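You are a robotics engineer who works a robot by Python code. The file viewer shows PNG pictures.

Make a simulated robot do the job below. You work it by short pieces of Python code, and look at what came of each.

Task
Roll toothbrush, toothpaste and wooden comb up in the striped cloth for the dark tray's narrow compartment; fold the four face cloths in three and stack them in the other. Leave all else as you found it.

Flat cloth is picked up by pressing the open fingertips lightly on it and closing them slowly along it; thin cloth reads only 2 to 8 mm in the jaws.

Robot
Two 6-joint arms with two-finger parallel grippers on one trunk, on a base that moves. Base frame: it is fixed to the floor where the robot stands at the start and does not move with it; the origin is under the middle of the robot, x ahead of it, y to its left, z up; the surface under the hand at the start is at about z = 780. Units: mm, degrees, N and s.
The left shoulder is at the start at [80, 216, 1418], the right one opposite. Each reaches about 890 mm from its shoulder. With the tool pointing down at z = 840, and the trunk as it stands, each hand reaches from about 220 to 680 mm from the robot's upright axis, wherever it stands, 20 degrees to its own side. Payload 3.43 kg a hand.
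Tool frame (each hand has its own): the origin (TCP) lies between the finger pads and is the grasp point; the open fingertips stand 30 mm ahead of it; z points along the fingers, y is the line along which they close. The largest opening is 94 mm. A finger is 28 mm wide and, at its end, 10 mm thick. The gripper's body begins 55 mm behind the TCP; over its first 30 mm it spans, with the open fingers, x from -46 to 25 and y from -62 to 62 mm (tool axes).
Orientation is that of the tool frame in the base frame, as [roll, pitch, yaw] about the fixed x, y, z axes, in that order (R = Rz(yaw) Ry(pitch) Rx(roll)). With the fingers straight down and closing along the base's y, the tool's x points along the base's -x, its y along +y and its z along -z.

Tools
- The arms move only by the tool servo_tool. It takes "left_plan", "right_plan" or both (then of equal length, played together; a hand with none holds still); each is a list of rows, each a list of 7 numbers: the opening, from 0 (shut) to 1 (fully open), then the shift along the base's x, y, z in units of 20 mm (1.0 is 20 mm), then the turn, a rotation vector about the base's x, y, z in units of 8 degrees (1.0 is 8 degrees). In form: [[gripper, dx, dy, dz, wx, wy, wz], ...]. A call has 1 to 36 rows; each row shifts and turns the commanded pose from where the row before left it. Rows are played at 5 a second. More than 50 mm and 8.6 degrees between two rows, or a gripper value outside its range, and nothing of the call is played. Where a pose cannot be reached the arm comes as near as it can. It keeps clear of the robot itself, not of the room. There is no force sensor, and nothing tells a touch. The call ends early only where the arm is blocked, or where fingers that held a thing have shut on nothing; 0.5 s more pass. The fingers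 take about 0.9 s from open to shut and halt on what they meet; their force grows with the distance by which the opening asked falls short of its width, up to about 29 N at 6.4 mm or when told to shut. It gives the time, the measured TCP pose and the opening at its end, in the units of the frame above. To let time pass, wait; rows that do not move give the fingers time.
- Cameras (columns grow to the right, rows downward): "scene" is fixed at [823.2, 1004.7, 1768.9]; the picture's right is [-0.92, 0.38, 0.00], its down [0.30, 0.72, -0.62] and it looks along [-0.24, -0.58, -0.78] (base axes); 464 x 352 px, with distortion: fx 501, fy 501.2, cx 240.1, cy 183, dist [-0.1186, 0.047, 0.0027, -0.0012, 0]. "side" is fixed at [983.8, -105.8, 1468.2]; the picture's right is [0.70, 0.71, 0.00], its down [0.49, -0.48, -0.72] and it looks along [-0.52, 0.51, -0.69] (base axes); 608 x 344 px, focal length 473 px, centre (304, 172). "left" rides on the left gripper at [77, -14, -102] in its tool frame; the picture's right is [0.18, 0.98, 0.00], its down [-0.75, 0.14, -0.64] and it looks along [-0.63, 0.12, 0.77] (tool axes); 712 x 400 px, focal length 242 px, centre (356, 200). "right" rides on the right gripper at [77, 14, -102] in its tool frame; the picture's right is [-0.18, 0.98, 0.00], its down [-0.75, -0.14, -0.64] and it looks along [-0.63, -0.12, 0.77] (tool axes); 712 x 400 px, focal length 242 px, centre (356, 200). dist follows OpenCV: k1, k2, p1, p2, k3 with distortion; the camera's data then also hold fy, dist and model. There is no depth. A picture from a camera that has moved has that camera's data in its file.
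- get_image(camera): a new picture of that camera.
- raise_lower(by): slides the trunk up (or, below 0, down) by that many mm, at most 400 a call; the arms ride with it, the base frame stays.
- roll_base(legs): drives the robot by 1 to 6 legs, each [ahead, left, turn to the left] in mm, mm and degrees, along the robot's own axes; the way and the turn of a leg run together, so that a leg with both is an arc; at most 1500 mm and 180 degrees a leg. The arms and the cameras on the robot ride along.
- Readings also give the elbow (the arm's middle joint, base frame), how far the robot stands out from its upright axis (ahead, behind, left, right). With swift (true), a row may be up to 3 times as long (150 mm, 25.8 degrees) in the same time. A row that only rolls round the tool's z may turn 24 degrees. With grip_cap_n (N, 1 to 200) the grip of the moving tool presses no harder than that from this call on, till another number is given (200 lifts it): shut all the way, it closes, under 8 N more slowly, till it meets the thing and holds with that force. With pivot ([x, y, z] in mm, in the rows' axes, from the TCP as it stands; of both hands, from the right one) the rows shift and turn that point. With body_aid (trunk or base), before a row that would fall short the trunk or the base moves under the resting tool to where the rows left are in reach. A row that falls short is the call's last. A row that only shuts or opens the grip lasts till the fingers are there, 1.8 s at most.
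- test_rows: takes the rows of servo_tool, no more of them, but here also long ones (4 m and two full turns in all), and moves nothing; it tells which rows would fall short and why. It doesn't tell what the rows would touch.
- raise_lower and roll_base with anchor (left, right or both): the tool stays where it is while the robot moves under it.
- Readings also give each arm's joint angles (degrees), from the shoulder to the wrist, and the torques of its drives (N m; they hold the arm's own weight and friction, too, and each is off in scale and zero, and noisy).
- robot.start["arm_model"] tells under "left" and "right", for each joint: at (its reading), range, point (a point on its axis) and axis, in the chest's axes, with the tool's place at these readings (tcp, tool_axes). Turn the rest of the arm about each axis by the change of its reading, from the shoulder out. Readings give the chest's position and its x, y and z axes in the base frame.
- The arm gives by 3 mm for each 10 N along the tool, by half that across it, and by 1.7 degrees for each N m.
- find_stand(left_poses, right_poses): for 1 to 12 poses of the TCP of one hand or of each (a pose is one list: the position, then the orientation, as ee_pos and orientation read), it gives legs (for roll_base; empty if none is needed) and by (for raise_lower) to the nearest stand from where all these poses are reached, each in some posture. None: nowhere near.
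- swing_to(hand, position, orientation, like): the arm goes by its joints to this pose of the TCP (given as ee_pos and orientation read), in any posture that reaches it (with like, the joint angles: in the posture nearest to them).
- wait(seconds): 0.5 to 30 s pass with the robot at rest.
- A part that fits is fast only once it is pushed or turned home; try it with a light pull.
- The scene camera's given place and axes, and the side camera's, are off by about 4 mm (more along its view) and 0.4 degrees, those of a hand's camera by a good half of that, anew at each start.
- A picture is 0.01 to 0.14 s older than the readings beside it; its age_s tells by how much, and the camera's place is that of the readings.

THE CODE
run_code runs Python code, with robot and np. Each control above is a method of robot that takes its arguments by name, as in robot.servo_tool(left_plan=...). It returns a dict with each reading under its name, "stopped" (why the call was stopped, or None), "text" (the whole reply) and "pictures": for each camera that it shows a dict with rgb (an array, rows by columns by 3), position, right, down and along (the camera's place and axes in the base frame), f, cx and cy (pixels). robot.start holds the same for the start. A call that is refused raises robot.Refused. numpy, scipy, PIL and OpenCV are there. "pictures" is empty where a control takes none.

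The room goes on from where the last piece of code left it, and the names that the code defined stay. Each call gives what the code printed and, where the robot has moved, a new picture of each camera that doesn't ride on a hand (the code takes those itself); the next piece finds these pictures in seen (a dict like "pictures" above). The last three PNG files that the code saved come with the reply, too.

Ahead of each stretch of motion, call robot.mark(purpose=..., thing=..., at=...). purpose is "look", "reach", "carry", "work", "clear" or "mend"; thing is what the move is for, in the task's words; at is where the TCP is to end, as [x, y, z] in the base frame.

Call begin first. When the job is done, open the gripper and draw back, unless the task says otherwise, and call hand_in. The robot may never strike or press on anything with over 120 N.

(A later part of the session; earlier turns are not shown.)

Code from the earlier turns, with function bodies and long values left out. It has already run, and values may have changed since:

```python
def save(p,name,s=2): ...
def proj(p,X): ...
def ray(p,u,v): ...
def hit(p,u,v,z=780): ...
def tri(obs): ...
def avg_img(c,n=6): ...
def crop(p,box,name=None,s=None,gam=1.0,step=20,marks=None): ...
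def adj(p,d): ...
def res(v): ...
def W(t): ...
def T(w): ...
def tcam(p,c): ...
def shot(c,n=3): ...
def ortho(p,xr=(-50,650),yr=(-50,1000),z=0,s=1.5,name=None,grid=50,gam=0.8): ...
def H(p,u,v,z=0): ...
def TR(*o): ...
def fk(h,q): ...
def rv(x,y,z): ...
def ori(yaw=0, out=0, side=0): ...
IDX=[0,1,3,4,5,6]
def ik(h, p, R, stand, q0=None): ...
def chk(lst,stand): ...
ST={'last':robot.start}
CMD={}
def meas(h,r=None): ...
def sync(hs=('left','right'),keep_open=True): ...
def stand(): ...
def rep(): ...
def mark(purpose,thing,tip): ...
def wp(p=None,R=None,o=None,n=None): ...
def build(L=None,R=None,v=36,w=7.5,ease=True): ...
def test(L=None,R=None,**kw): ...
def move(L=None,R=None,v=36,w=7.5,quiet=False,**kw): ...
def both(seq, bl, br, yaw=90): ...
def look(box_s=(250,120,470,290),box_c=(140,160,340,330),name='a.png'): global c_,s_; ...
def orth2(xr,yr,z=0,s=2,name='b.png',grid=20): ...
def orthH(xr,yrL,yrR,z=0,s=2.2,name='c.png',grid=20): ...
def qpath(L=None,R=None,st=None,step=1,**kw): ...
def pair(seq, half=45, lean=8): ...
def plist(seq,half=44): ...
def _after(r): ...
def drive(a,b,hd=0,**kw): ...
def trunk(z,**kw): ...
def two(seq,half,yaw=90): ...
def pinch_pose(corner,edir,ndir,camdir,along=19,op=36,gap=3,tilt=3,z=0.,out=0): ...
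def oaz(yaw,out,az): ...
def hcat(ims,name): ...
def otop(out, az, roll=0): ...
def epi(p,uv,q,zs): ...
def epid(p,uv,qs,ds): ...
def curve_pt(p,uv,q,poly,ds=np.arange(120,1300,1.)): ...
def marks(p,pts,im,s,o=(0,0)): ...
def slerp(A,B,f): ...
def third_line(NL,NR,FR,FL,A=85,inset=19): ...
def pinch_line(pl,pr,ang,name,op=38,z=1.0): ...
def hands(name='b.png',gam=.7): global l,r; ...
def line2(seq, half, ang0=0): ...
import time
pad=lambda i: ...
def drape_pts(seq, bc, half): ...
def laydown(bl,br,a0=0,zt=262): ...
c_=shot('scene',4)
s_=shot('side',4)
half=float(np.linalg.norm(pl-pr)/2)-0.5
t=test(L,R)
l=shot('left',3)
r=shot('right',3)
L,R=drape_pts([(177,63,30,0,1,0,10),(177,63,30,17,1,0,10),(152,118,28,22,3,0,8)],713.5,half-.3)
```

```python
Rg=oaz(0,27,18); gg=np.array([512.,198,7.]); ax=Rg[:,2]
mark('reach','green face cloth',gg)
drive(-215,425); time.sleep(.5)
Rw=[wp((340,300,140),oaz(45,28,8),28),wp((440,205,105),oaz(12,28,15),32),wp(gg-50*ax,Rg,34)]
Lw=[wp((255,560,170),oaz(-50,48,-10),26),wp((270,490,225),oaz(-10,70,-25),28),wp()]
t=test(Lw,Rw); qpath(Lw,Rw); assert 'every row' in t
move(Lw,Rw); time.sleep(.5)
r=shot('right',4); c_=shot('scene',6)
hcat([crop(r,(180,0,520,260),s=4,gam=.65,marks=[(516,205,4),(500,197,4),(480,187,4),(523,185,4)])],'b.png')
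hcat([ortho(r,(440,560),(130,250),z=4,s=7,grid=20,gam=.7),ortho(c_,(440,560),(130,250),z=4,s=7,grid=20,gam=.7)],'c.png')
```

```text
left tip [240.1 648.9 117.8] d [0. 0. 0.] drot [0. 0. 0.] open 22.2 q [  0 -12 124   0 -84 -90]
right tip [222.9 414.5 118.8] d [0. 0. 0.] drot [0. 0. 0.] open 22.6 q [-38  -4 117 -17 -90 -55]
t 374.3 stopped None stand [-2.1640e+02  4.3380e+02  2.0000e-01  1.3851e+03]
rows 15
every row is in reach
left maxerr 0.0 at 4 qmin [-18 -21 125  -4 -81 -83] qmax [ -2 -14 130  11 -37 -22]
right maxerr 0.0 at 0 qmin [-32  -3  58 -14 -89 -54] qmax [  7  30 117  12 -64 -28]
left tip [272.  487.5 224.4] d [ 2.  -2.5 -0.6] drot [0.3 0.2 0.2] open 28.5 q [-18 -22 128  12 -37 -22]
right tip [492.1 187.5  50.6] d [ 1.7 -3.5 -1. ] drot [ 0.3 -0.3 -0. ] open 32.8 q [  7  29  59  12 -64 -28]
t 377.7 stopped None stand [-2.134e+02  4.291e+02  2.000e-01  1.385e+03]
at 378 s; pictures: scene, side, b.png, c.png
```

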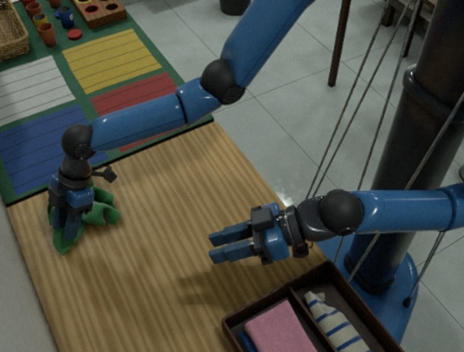

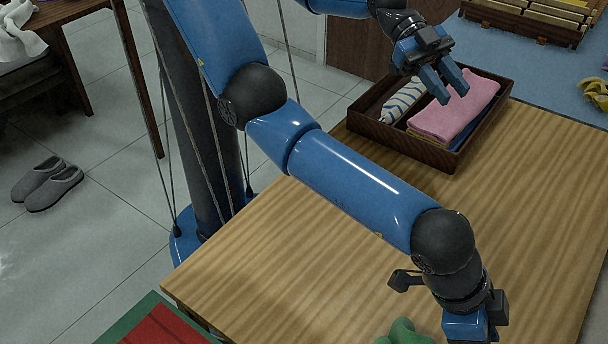

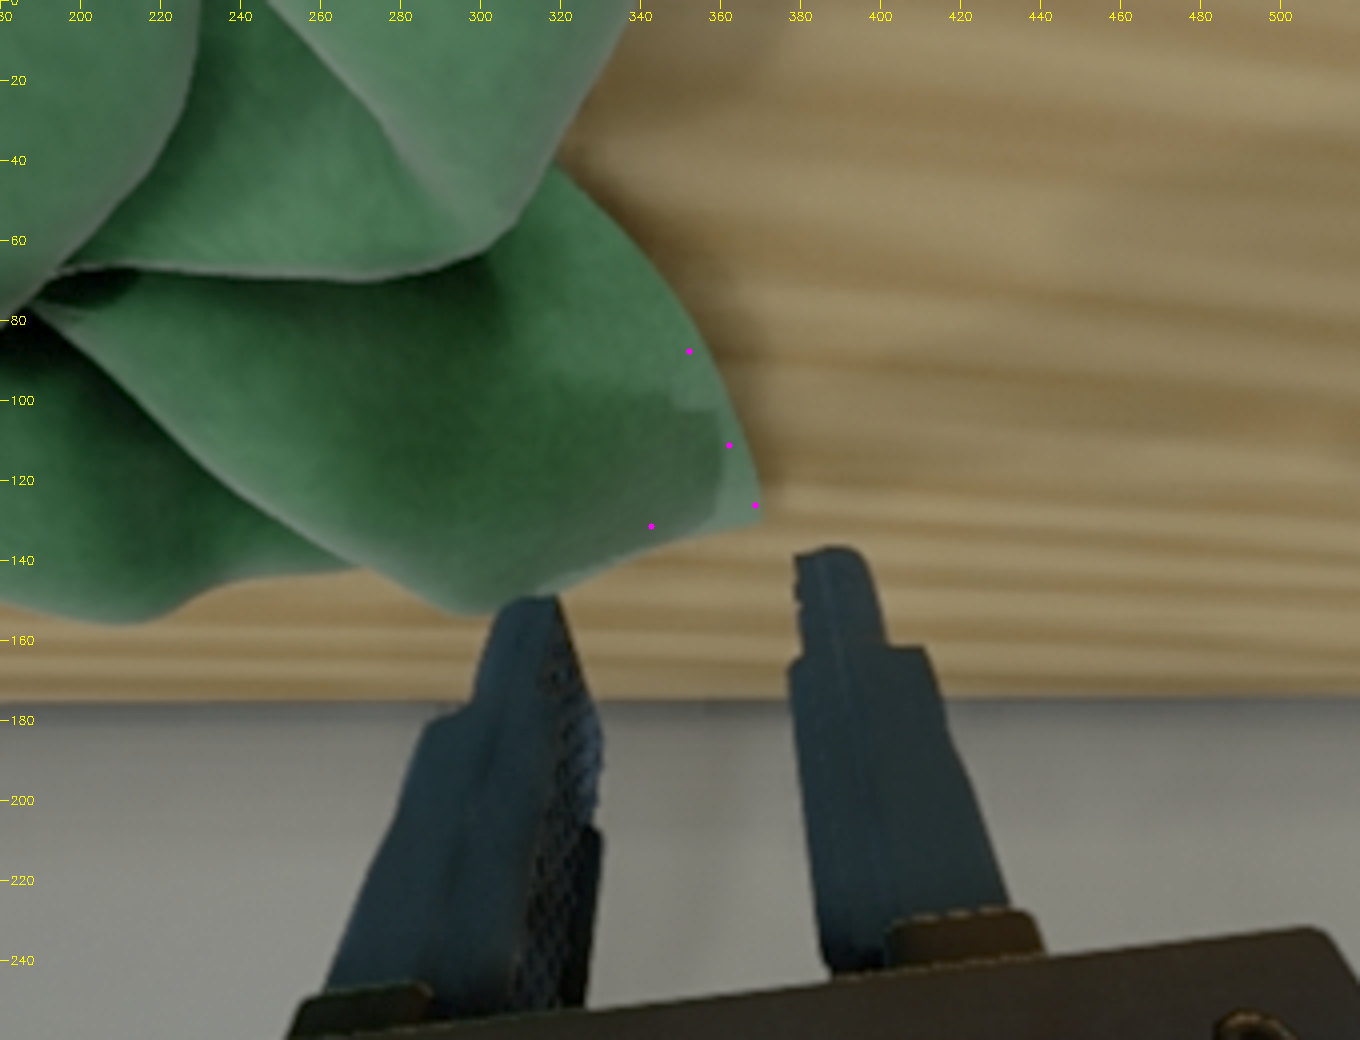

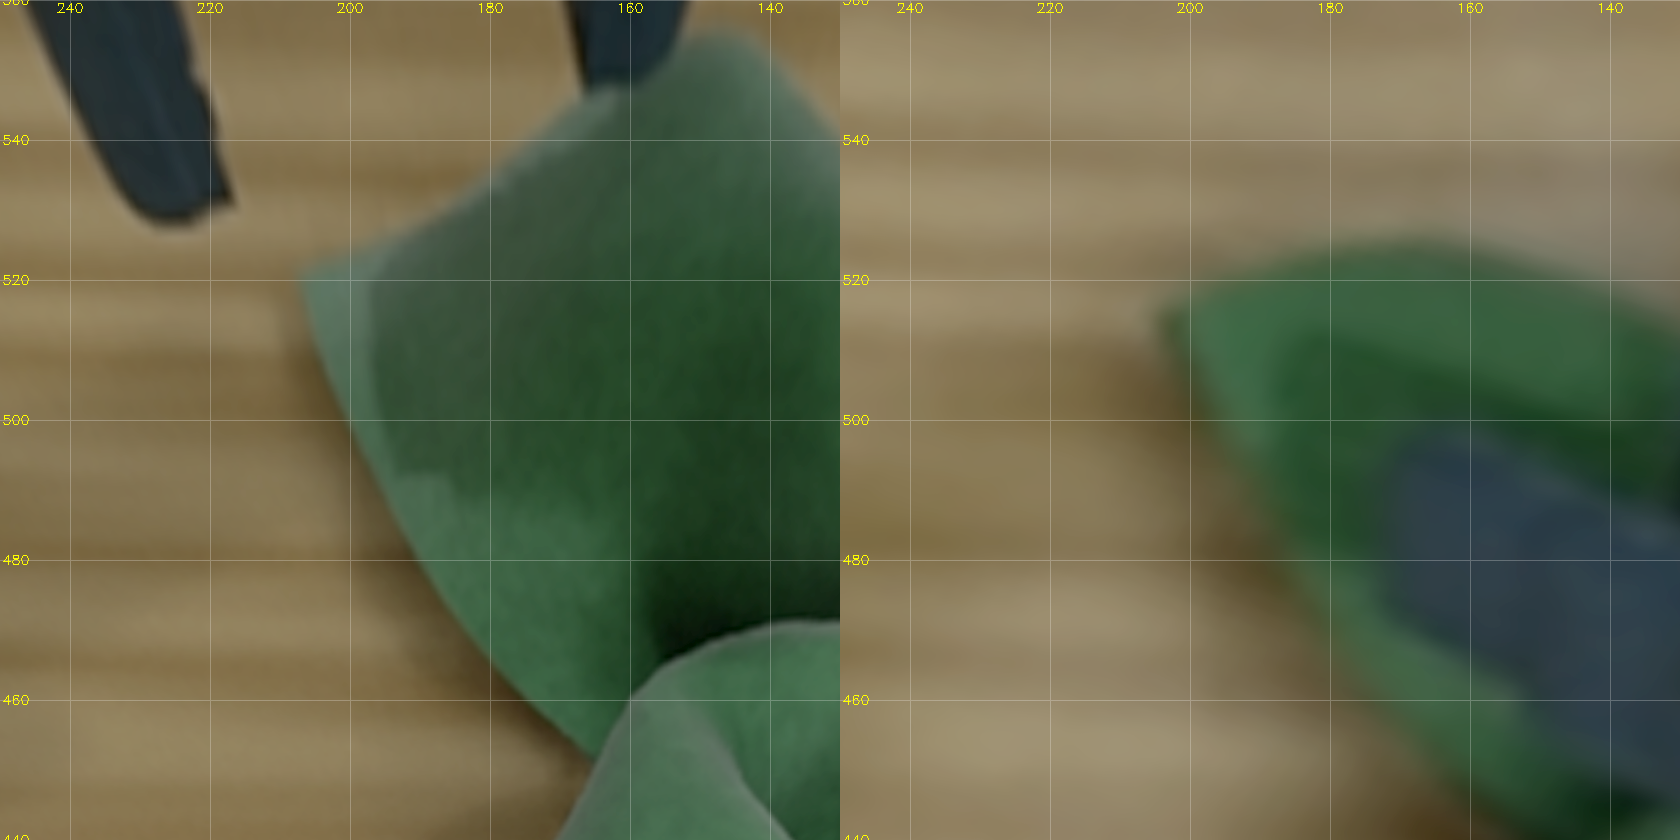

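```python
print(TR((r,371,130),(c_,63,255)))
for h in CMD: CMD[h][0]=CMD[h][0]+np.array([1.9,-3.0,0])
e=np.array([-.92,-.39,0]);e/=np.linalg.norm(e); n=np.array([-e[1],e[0],0]); E=np.array([516.,206,0])+13*e
Rg=oaz(0,27,22)@rv(3,0,0); ax=Rg[:,2]
p0=E+12.5*n+[0,0,6.0]; p1=E+22*n+[0,0,6.4]; print(n,p0,p1)
Rw=[wp(p0-14*ax,Rg,32,3),wp(p0,n=2)]
t=test(None,Rw); assert 'every row' in t
move(None,Rw)
move(None,[wp(p1,o=0,n=6),wp(n=2)]); time.sleep(.5)
r=shot('right',3); c_=shot('scene',6)
hcat([crop(r,(230,60,450,250),s=5,gam=.6),crop(c_,(35,170,135,270),s=8,gam=.7)],'b.png')
```

```text
(array([515.1, 206.1,   8.2]), array([0., 0.]))
[ 0.39029283 -0.92069078  0.        ] [508.90968026 189.4175585    6.        ] [512.61746214 180.67099612   6.4       ]
rows 5
every row is in reach
left tip [269.8 488.  225.3] d [-2.1  1.   0.3] drot [0.2 0.1 0.2] open 28.5 q [-18 -22 128  12 -37 -22]
right tip [508.9 188.8  11.6] d [ 0.  -0.6  5.6] drot [-0.4 -0.7 -0.3] open 32.0 q [  6  36  40  12 -50 -32]
t 379.5 stopped None stand [-2.1650e+02  4.2990e+02  2.0000e-01  1.3851e+03]
left tip [270.5 487.9 225.5] d [-1.4  0.9  0.5] drot [0.2 0.1 0.2] open 28.5 q [-18 -22 128  12 -37 -22]
right tip [514.8 180.2  12.2] d [ 2.2 -0.5  5.8] drot [-0.  -0.9  0.1] open 4.7 q [  7  38  37  13 -49 -34]
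t 386.5 stopped None stand [-2.1550e+02  4.2970e+02  2.0000e-01  1.3851e+03]
at 387 s; pictures: scene, side, b.png
```

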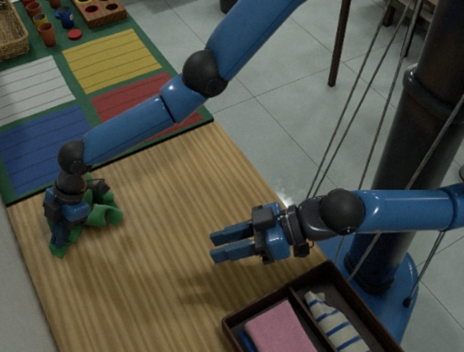

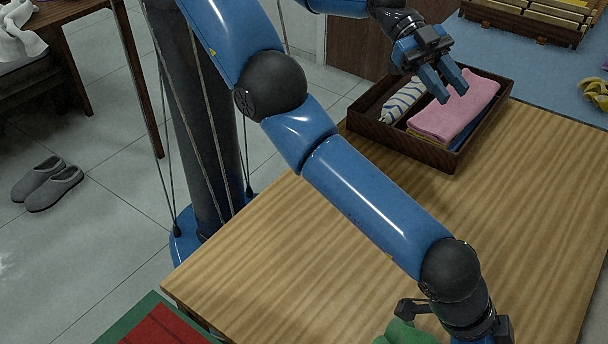

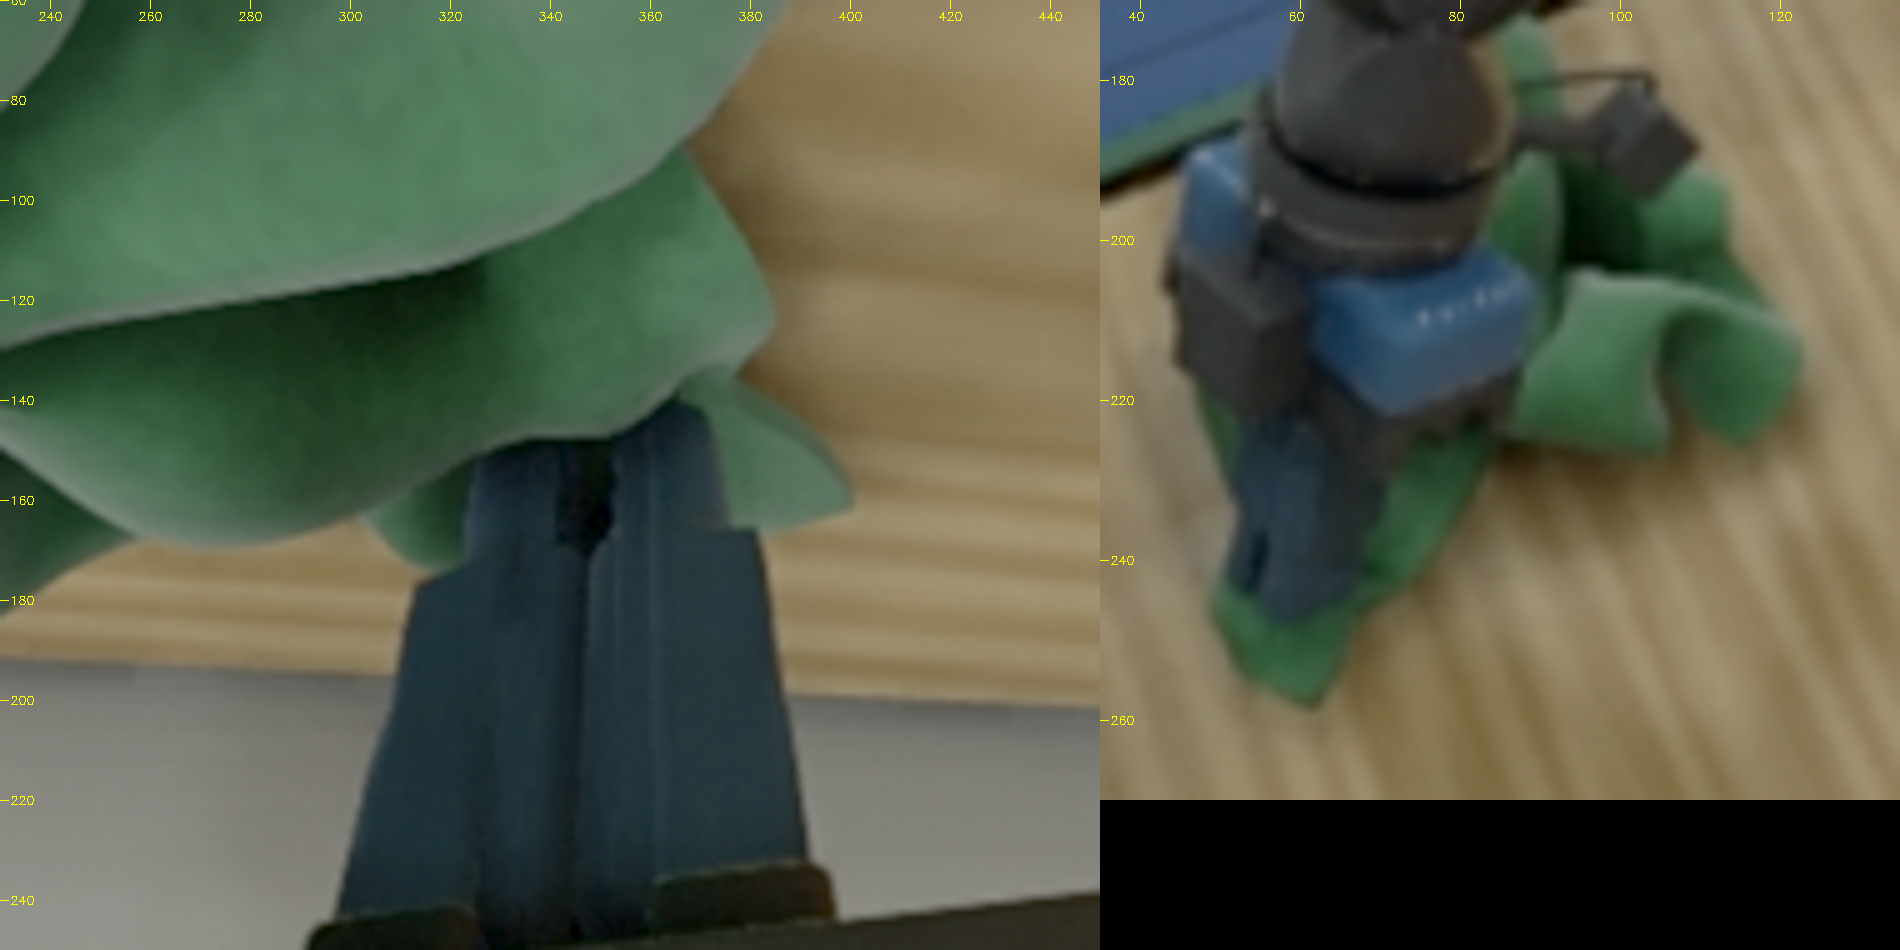

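```python
mark('carry','green face cloth',(430,230,440))
Rw=[wp((510,183,50),oaz(0,28,20)),wp((495,195,150),oaz(0,35,14))]
move(None,Rw); time.sleep(1)
r=shot('right',3); c_=shot('scene',6); s_=shot('side',4); l=shot('left',3)
hcat([crop(r,(200,0,500,250),s=3,gam=.6),crop(c_,(15,130,135,270),s=7,gam=.7)],'a.png')
hcat([crop(s_,(400,230,580,344),s=5,gam=.7),crop(l,(100,0,400,200),s=3,gam=.7)],'b.png')
```

```text
STOPPED stopped in row 4 (right hand): the held thing left the tool; the commanded pose is now the measured one
t: 387.7
left_ee_pos: [663.8, 564.1, 1016.1]
left_orientation: [154.4, 67.5, 136.6]
left_opening: 28.5
left_joint angles: [-17.7, -21.6, 0.0, 127.7, 11.5, -37.0, -21.9]
left_joint torques: [-0.86, 1.94, -0.72, 8.76, 0.06, 0.94, 0.13]
left_elbow: [167.0, 665.0, 1035.0]
right_ee_pos: [949.1, 290.2, 914.1]
right_orientation: [179.9, 32.5, -155.2]
right_opening: 0.0
right_joint angles: [6.8, 27.0, 0.0, 71.1, 13.0, -68.2, -24.3]
right_joint torques: [0.58, 14.38, 0.79, 9.41, 0.17, 0.49, 0.0]
right_elbow: [530.0, 231.0, 1079.0]
right joints allow a turn about the tool's z of: [190.0, -140.0]
trunk t
left tip [271.4 487.8 225.2] d [-0.5  0.8  0.2] drot [0.2 0.1 0.2] open 28.5 q [-18 -22 128  12 -37 -22]
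right tip [501.3 189.7 108.3] d [0. 0. 0.] drot [0. 0. 0.] open 0.0 q [  7  27  71  13 -68 -24]
t 387.7 stopped stopped in row 4 (right hand): the held thing left the tool; the commanded pose is now the measured one stand [-2.144e+02  4.295e+02  2.000e-01  1.385e+03]
Traceback (most recent call last):
  File "code146", line 3, in <module>
    move(None,Rw); time.sleep(1)
    ~~~~^^^^^^^^^
  File "code10", line 54, in move
    print('STOPPED',r['stopped']); print(r['text'][:600]); sync(list(out)); rep(); raise RuntimeError('stopped')
                                                                                   ^^^^^^^^^^^^^^^^^^^^^^^^^^^^^
RuntimeError: stopped
at 388 s; pictures: scene, side
```

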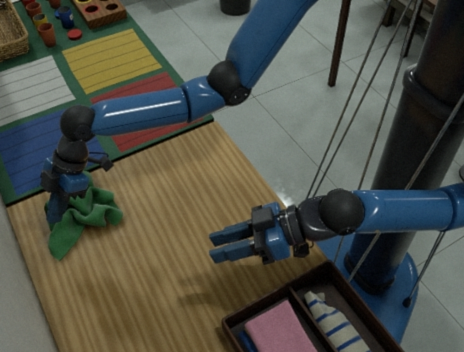

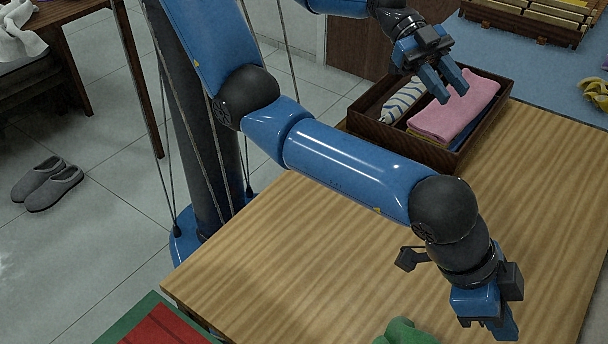

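```python
r=shot('right',4); c_=shot('scene',8); s_=shot('side',4); l=shot('left',3)
hcat([crop(r,(200,0,450,160),s=4,gam=.6,step=10),crop(c_,(35,170,135,270),s=8,gam=.7,step=10)],'a.png')
hcat([ortho(r,(420,560),(100,250),z=4,s=6,grid=20,gam=.7),ortho(c_,(420,560),(100,250),z=4,s=6,grid=20,gam=.7)],'c.png')
```

```text
at 388 s; pictures: a.png, c.png
```

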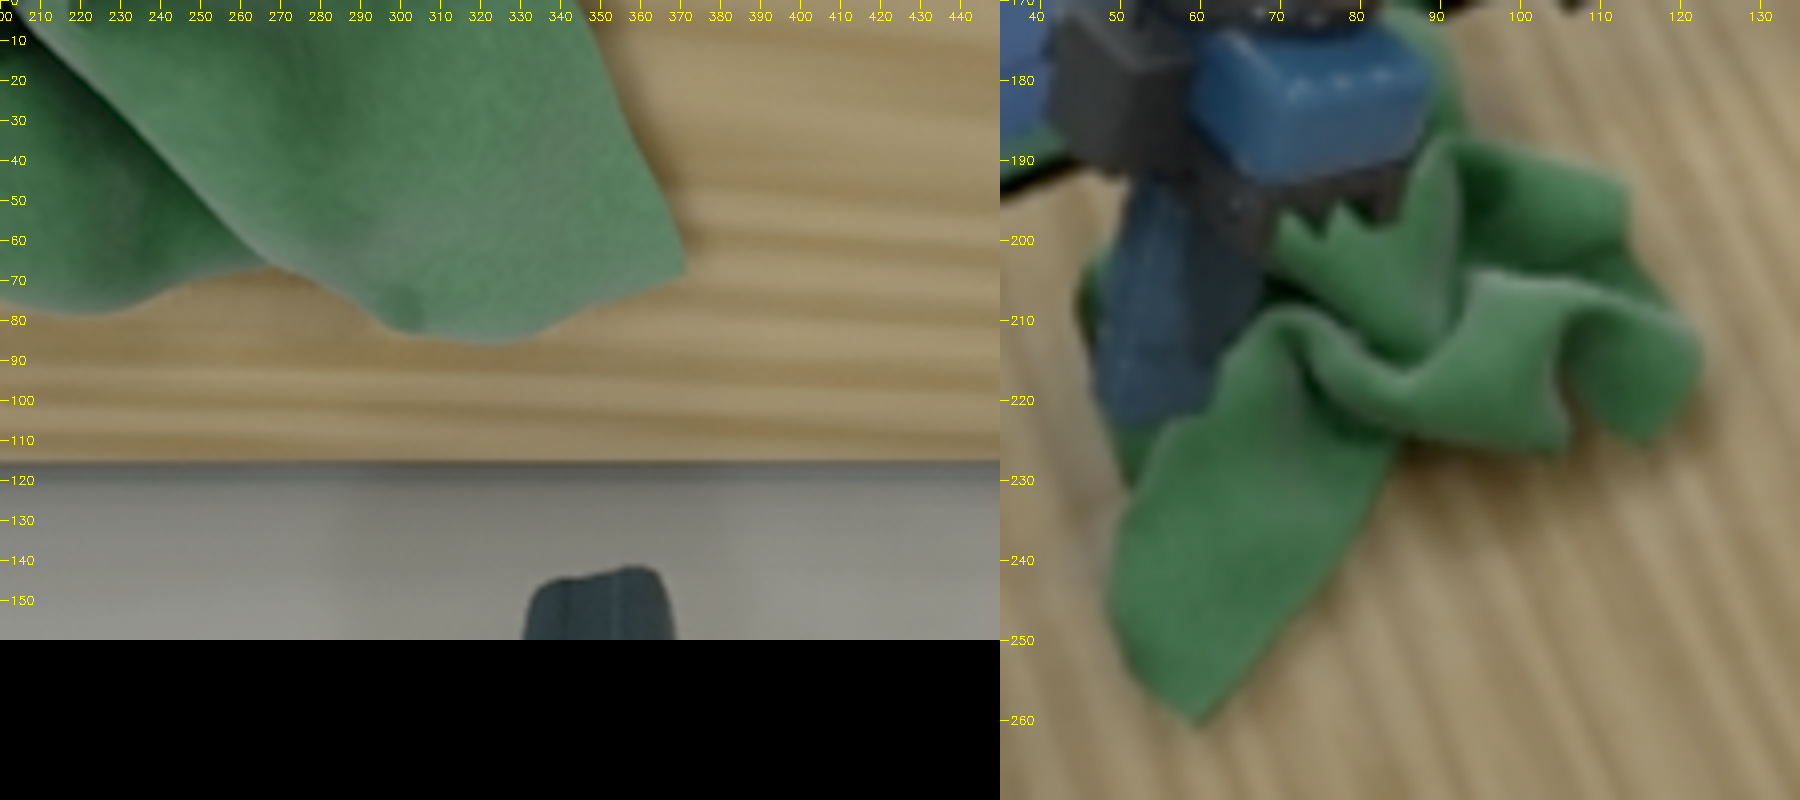

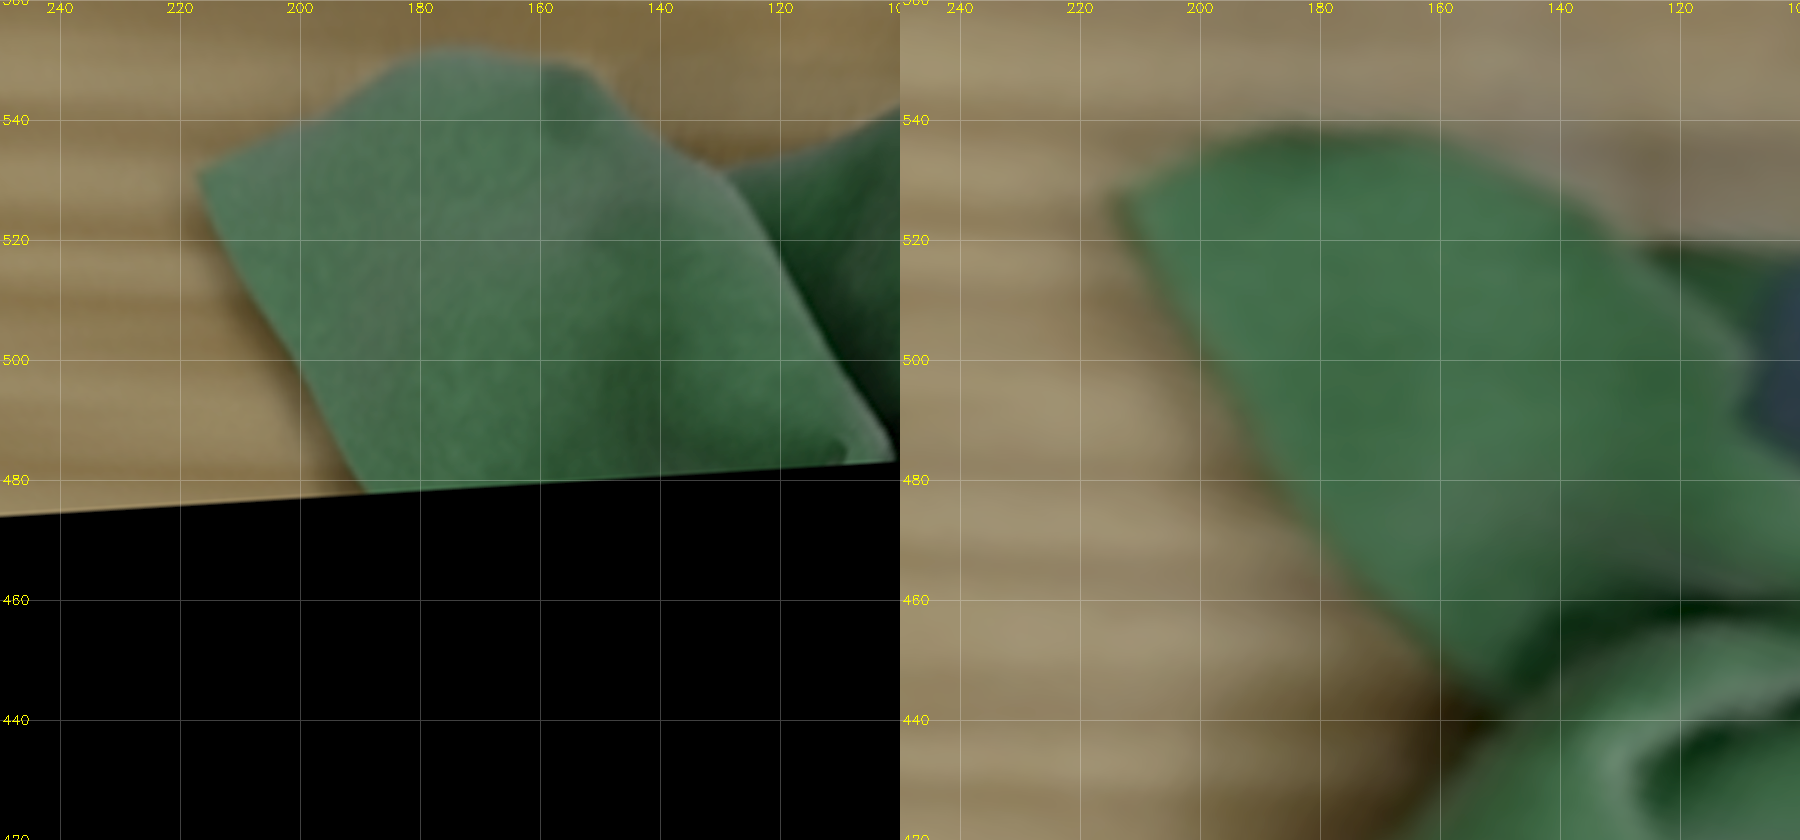

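```python
l=shot('left',8); print(proj(l,np.array([527.,216,8])),proj(l,np.array([450.,160,8])), l['position'])
c_=shot('scene',16)
hcat([crop(l,(220,0,400,80),s=7,gam=.6,step=10),crop(c_,(42,225,90,270),s=14,gam=.55,step=10)],'a.png')
```

```text
[273.54951166  -8.65856553] [207.62494828 -23.94276117] [132.39631611 550.49736877 197.91582987]
at 388 s; pictures: a.png
```

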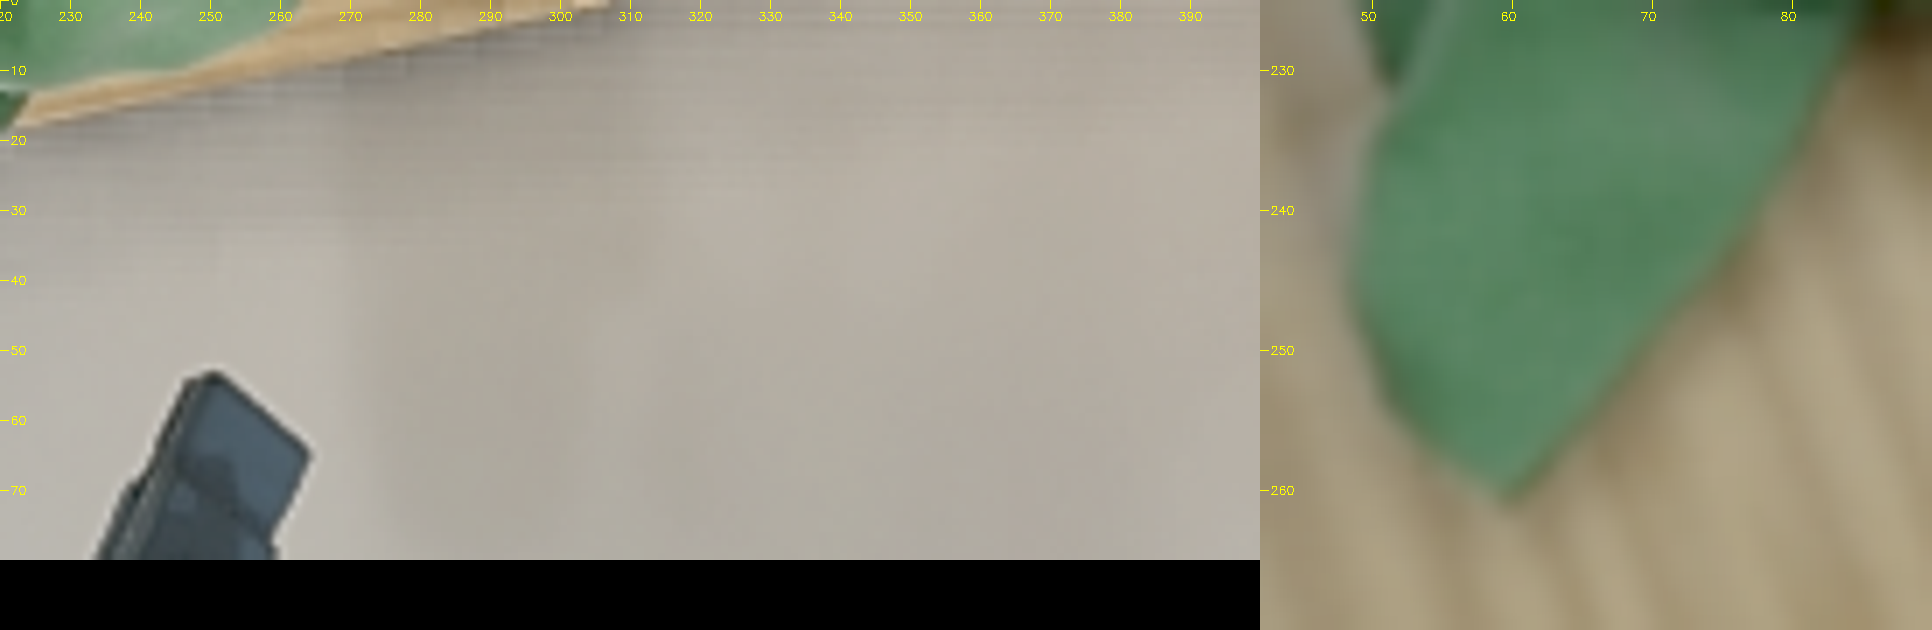

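```python
CMD['right'][2]=0
Rw=[wp((505,228,52),oaz(0,42,-22),34,6)]
t=test(None,Rw); assert 'every row' in t
mark('mend','green face cloth',(520,205,8))
move(None,Rw); time.sleep(.5)
r=shot('right',6)
hcat([crop(r,(150,0,450,200),s=6,gam=.6,step=10)],'a.png')
```

```text
rows 6
every row is in reach
left tip [271.9 487.9 224.8] d [-0.   0.9 -0.2] drot [0.3 0.2 0.2] open 28.5 q [-18 -22 128  11 -37 -22]
right tip [505.7 228.2  51.8] d [ 0.7  0.2 -0.2] drot [-0.   0.  -0.2] open 33.9 q [ -8  25  60 -26 -50  41]
t 389.3 stopped None stand [-2.1360e+02  4.2970e+02  2.0000e-01  1.3851e+03]
at 389 s; pictures: scene, side, a.png
```

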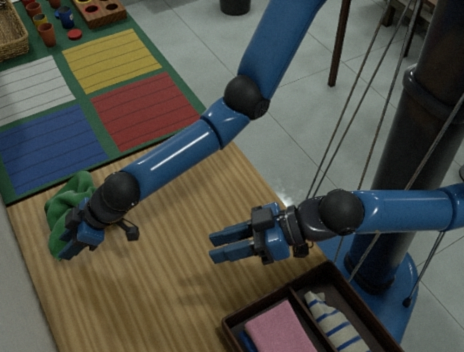

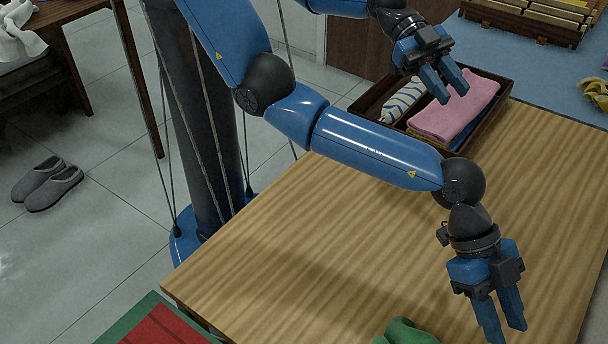

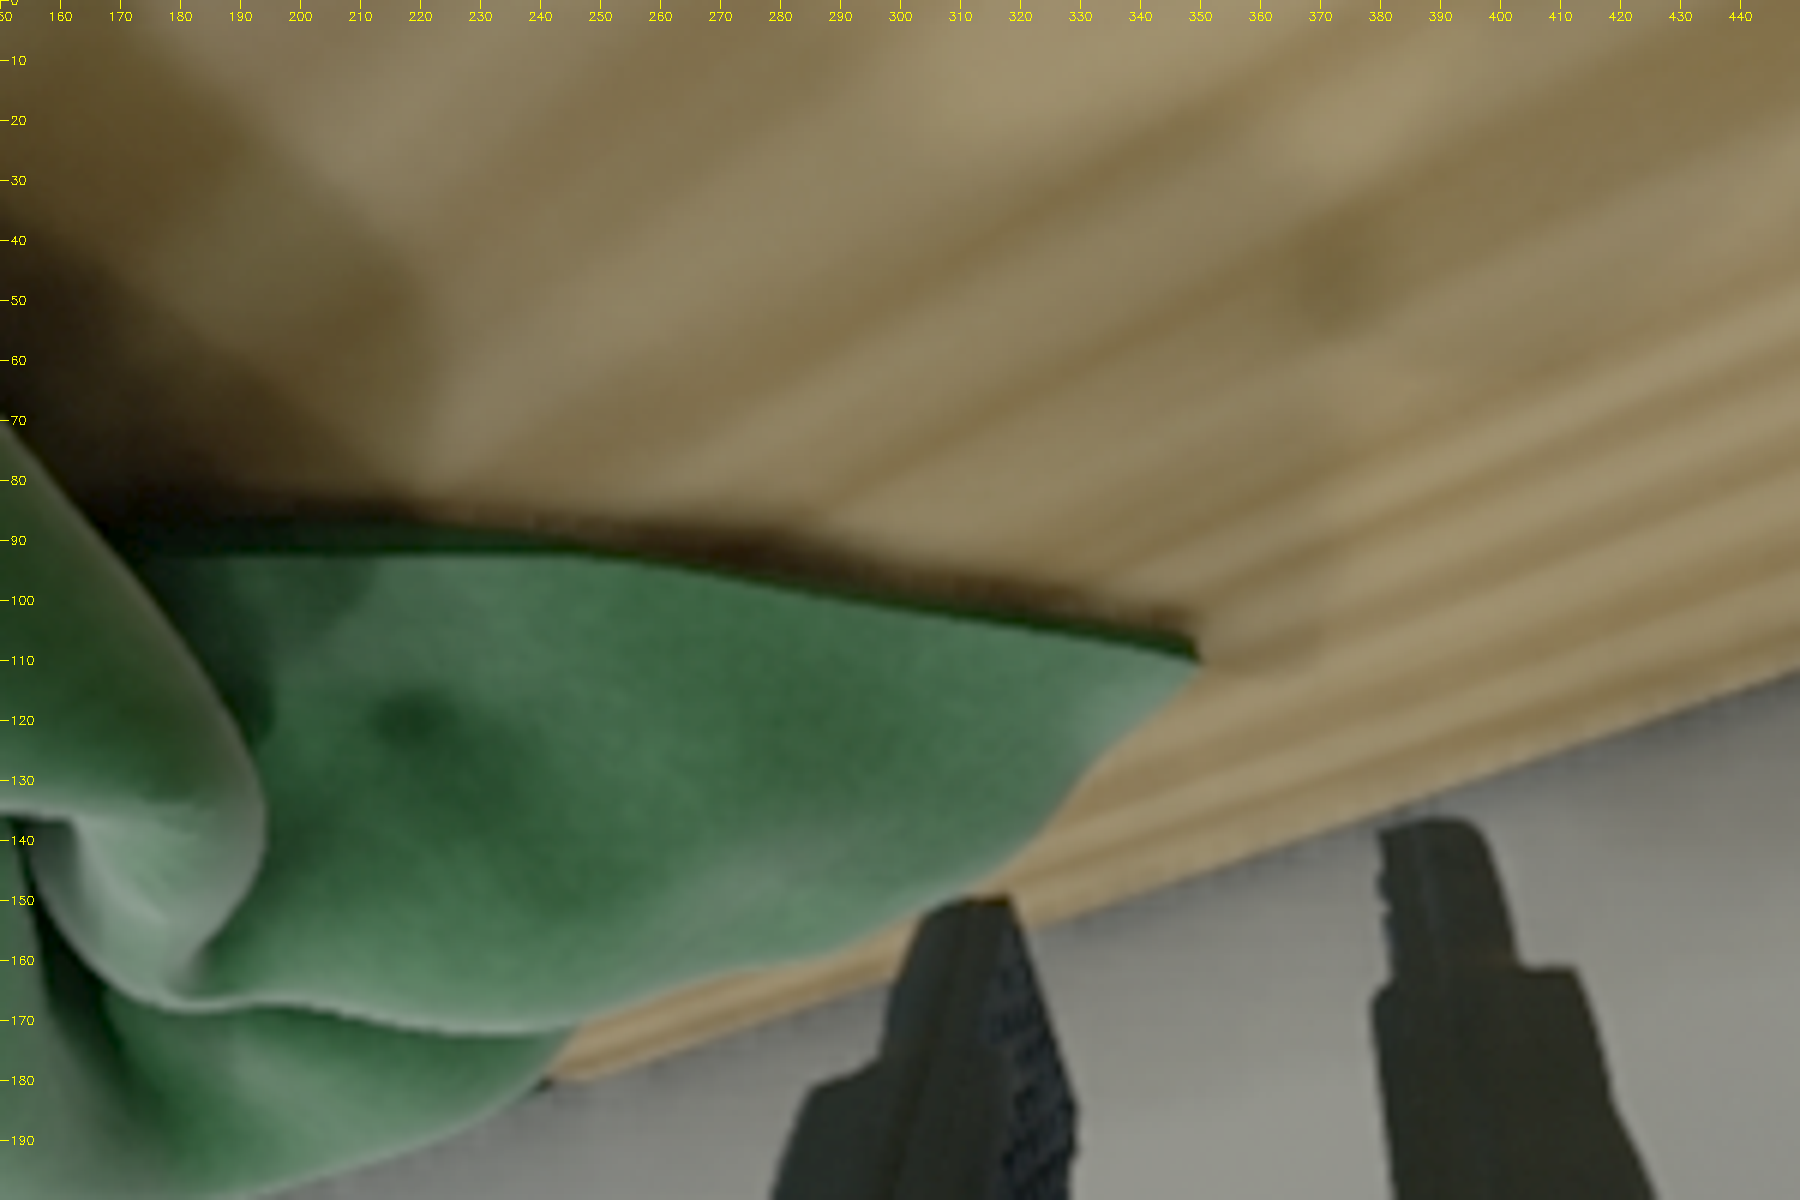

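```python
print(H(r,350,110,6),H(r,349,106,2),H(r,300,101,7),H(r,250,93,5),H(r,200,92,4))
print(TR((r,350,110),(c_,60,261)))
e=np.array([-.87,-.49,0]);e/=np.linalg.norm(e); n=np.array([-e[1],e[0],0]); C=np.array([527.,215.5,0]); E=C+11*e
Rg=oaz(0,28,27)@rv(8,0,0); ax=Rg[:,2]
op=26; p0=E+(op/2-3)*n+[0,0,7.3]; p1=E+(op-3-6)*n+[0,0,6.3]
for p,o in ((p0,op),(p1,5)):
    print([np.round(p+sy*(o/2+k)*Rg[:,1]+12*Rg[:,0],1) for sy in (1,-1) for k in (0,8)])
Rw=[wp(p0-22*ax+[0,0,4],Rg,op,7),wp(p0,n=3)]
t=test(None,Rw); qpath(None,Rw)
```

```text
[526.9 217.4   6. ] [527.8 216.4   2. ] [493.1 199.5   7. ] [469.6 181.1   5. ] [451.9 159.8   4. ]
(array([526.3, 217.2,   6.6]), array([0.5, 0.5]))
[array([5.078e+02, 2.084e+02, 1.000e-01]), array([504.7, 215.7,  -0.9]), array([518. , 184.7,   3.3]), array([521.1, 177.4,   4.2])]
[array([5.153e+02, 1.928e+02, 4.000e-01]), array([512.2, 200.1,  -0.6]), array([517.3, 188.2,   1. ]), array([520.4, 180.9,   2. ])]
rows 10
every row is in reach
right maxerr 0.0 at 3 qmin [ -6  24  35 -20 -54 -34] qmax [  4  38  62   9 -45  29]
at 389 s; pictures: scene, side
```

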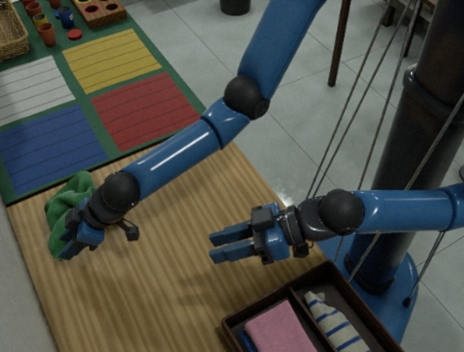

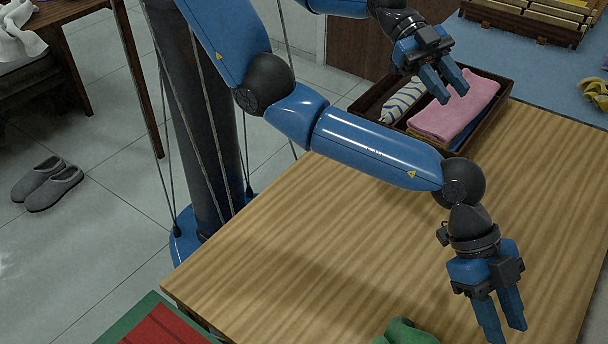

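```python
e=np.array([-.886,-.464,0]);e/=np.linalg.norm(e); n=np.array([-e[1],e[0],0]); C=np.array([527.,217.5,0]); E=C+9*e
Rg=oaz(0,28,30)@rv(8,0,0); ax=Rg[:,2]
op=28; p0=E+(op/2-4)*n+[0,0,7.2]; p1=E+(op-4-7)*n+[0,0,6.0]
Rw=[wp(p0-22*ax+[0,0,4],Rg,op,7),wp(p0,n=3)]
t=test(None,Rw); assert 'every row' in t
mark('reach','green face cloth',p0)
move(None,Rw); r=shot('right',2); i0=crop(r,(250,90,450,220),s=4,gam=.6)
hcat([i0],'b.png')
```

```text
rows 10
every row is in reach
left tip [271.3 487.7 225. ] d [-0.6  0.7  0. ] drot [0.2 0.1 0.2] open 28.5 q [-18 -22 128  11 -37 -22]
right tip [524.  204.2   8.7] d [ 0.3 -0.3  1.5] drot [ 0.  -0.2  0.1] open 28.1 q [  4  39  34  12 -45 -38]
t 391.7 stopped None stand [-2.1450e+02  4.2940e+02  2.0000e-01  1.3851e+03]
at 392 s; pictures: scene, side, b.png
```

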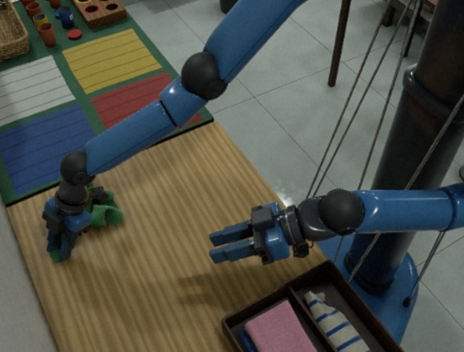

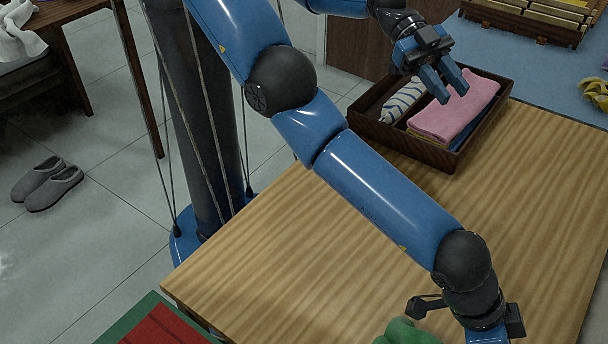

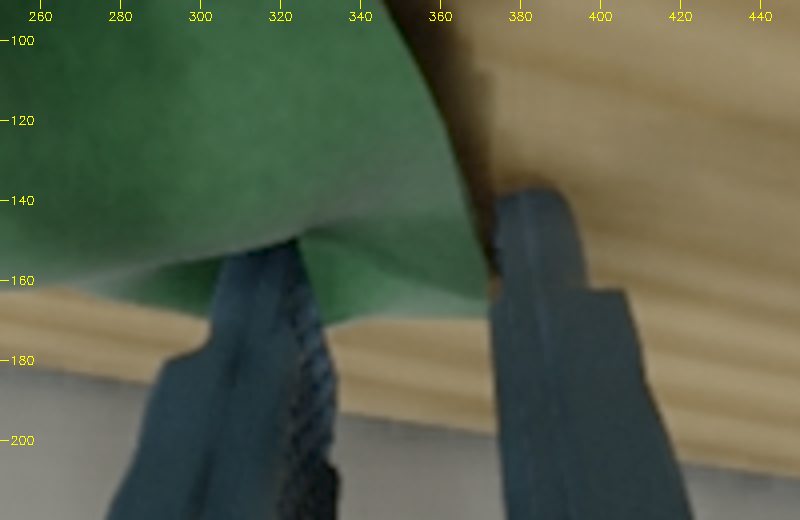

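```python
move(None,[wp(p1+[0,0,.4],o=0,n=6),wp(n=1)]); time.sleep(.5)
r=shot('right',3); c_=shot('scene',6)
hcat([crop(r,(250,80,450,230),s=5,gam=.55),crop(c_,(35,200,115,275),s=10,gam=.7)],'b.png')
```

```text
left tip [271.  487.8 225.1] d [-0.9  0.8  0.1] drot [0.2 0.1 0.2] open 28.5 q [-18 -22 128  12 -37 -22]
right tip [527.5 198.2   8.2] d [ 0.6 -0.1  1.8] drot [-0.  -0.3  0.3] open 3.5 q [  5  41  30  13 -43 -40]
t 394.0 stopped None stand [-2.1490e+02  4.2960e+02  2.0000e-01  1.3851e+03]
at 394 s; pictures: scene, side, b.png
```

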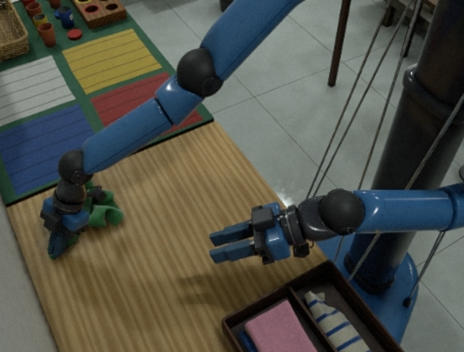

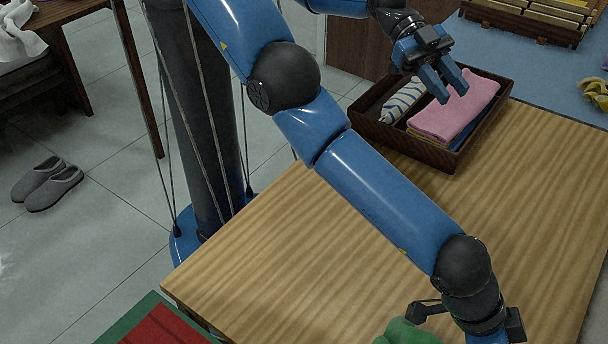

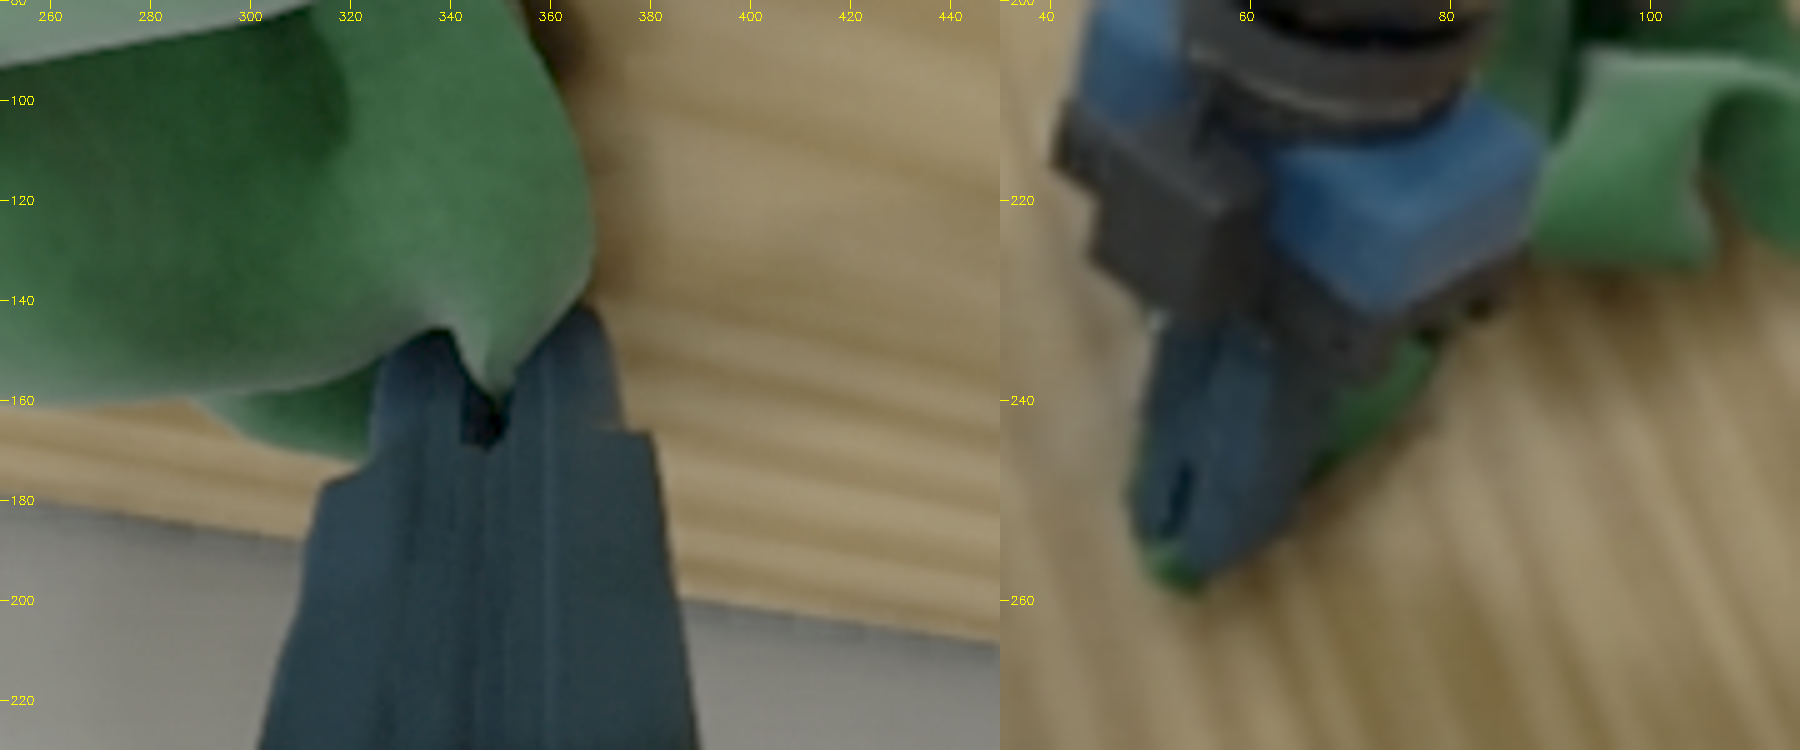

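```python
Rw=[wp((522,199,60),oaz(0,30,24),n=3),wp((495,208,200),oaz(0,40,12)),wp((462,218,350),oaz(0,52,0)),wp((441,226,440),oaz(0,58,-10))]
t=test(None,Rw); assert 'every row' in t
mark('carry','green face cloth',(360,410,440))
move(None,Rw)
assert meas('right')[2]>1.5
drive(-296,613); time.sleep(3.5)
look((380,0,570,240),(90,100,270,352)); hands(gam=.65)
```

```text
rows 15
every row is in reach
left tip [271.6 487.6 224.8] d [-0.3  0.6 -0.2] drot [0.3 0.2 0.1] open 28.5 q [-18 -22 128  12 -37 -22]
right tip [441.5 225.9 439.8] d [ 0.5 -0.1 -0.2] drot [-0.2  0.  -0.1] open 3.5 q [ -7  28 125 -15 -95   8]
t 397.6 stopped None stand [-2.139e+02  4.293e+02  2.000e-01  1.385e+03]
left tip [188.3 666.2 224.9] d [0. 0. 0.] drot [0. 0. 0.] open 28.5 q [-18 -22 128  12 -37 -22]
right tip [357.4 404.1 439.7] d [0. 0. 0.] drot [0. 0. 0.] open 3.5 q [ -7  28 125 -15 -95   8]
t 400.1 stopped None stand [-2.975e+02  6.098e+02  2.000e-01  1.385e+03]
at 406 s; pictures: scene, side, a.png, b.png
```

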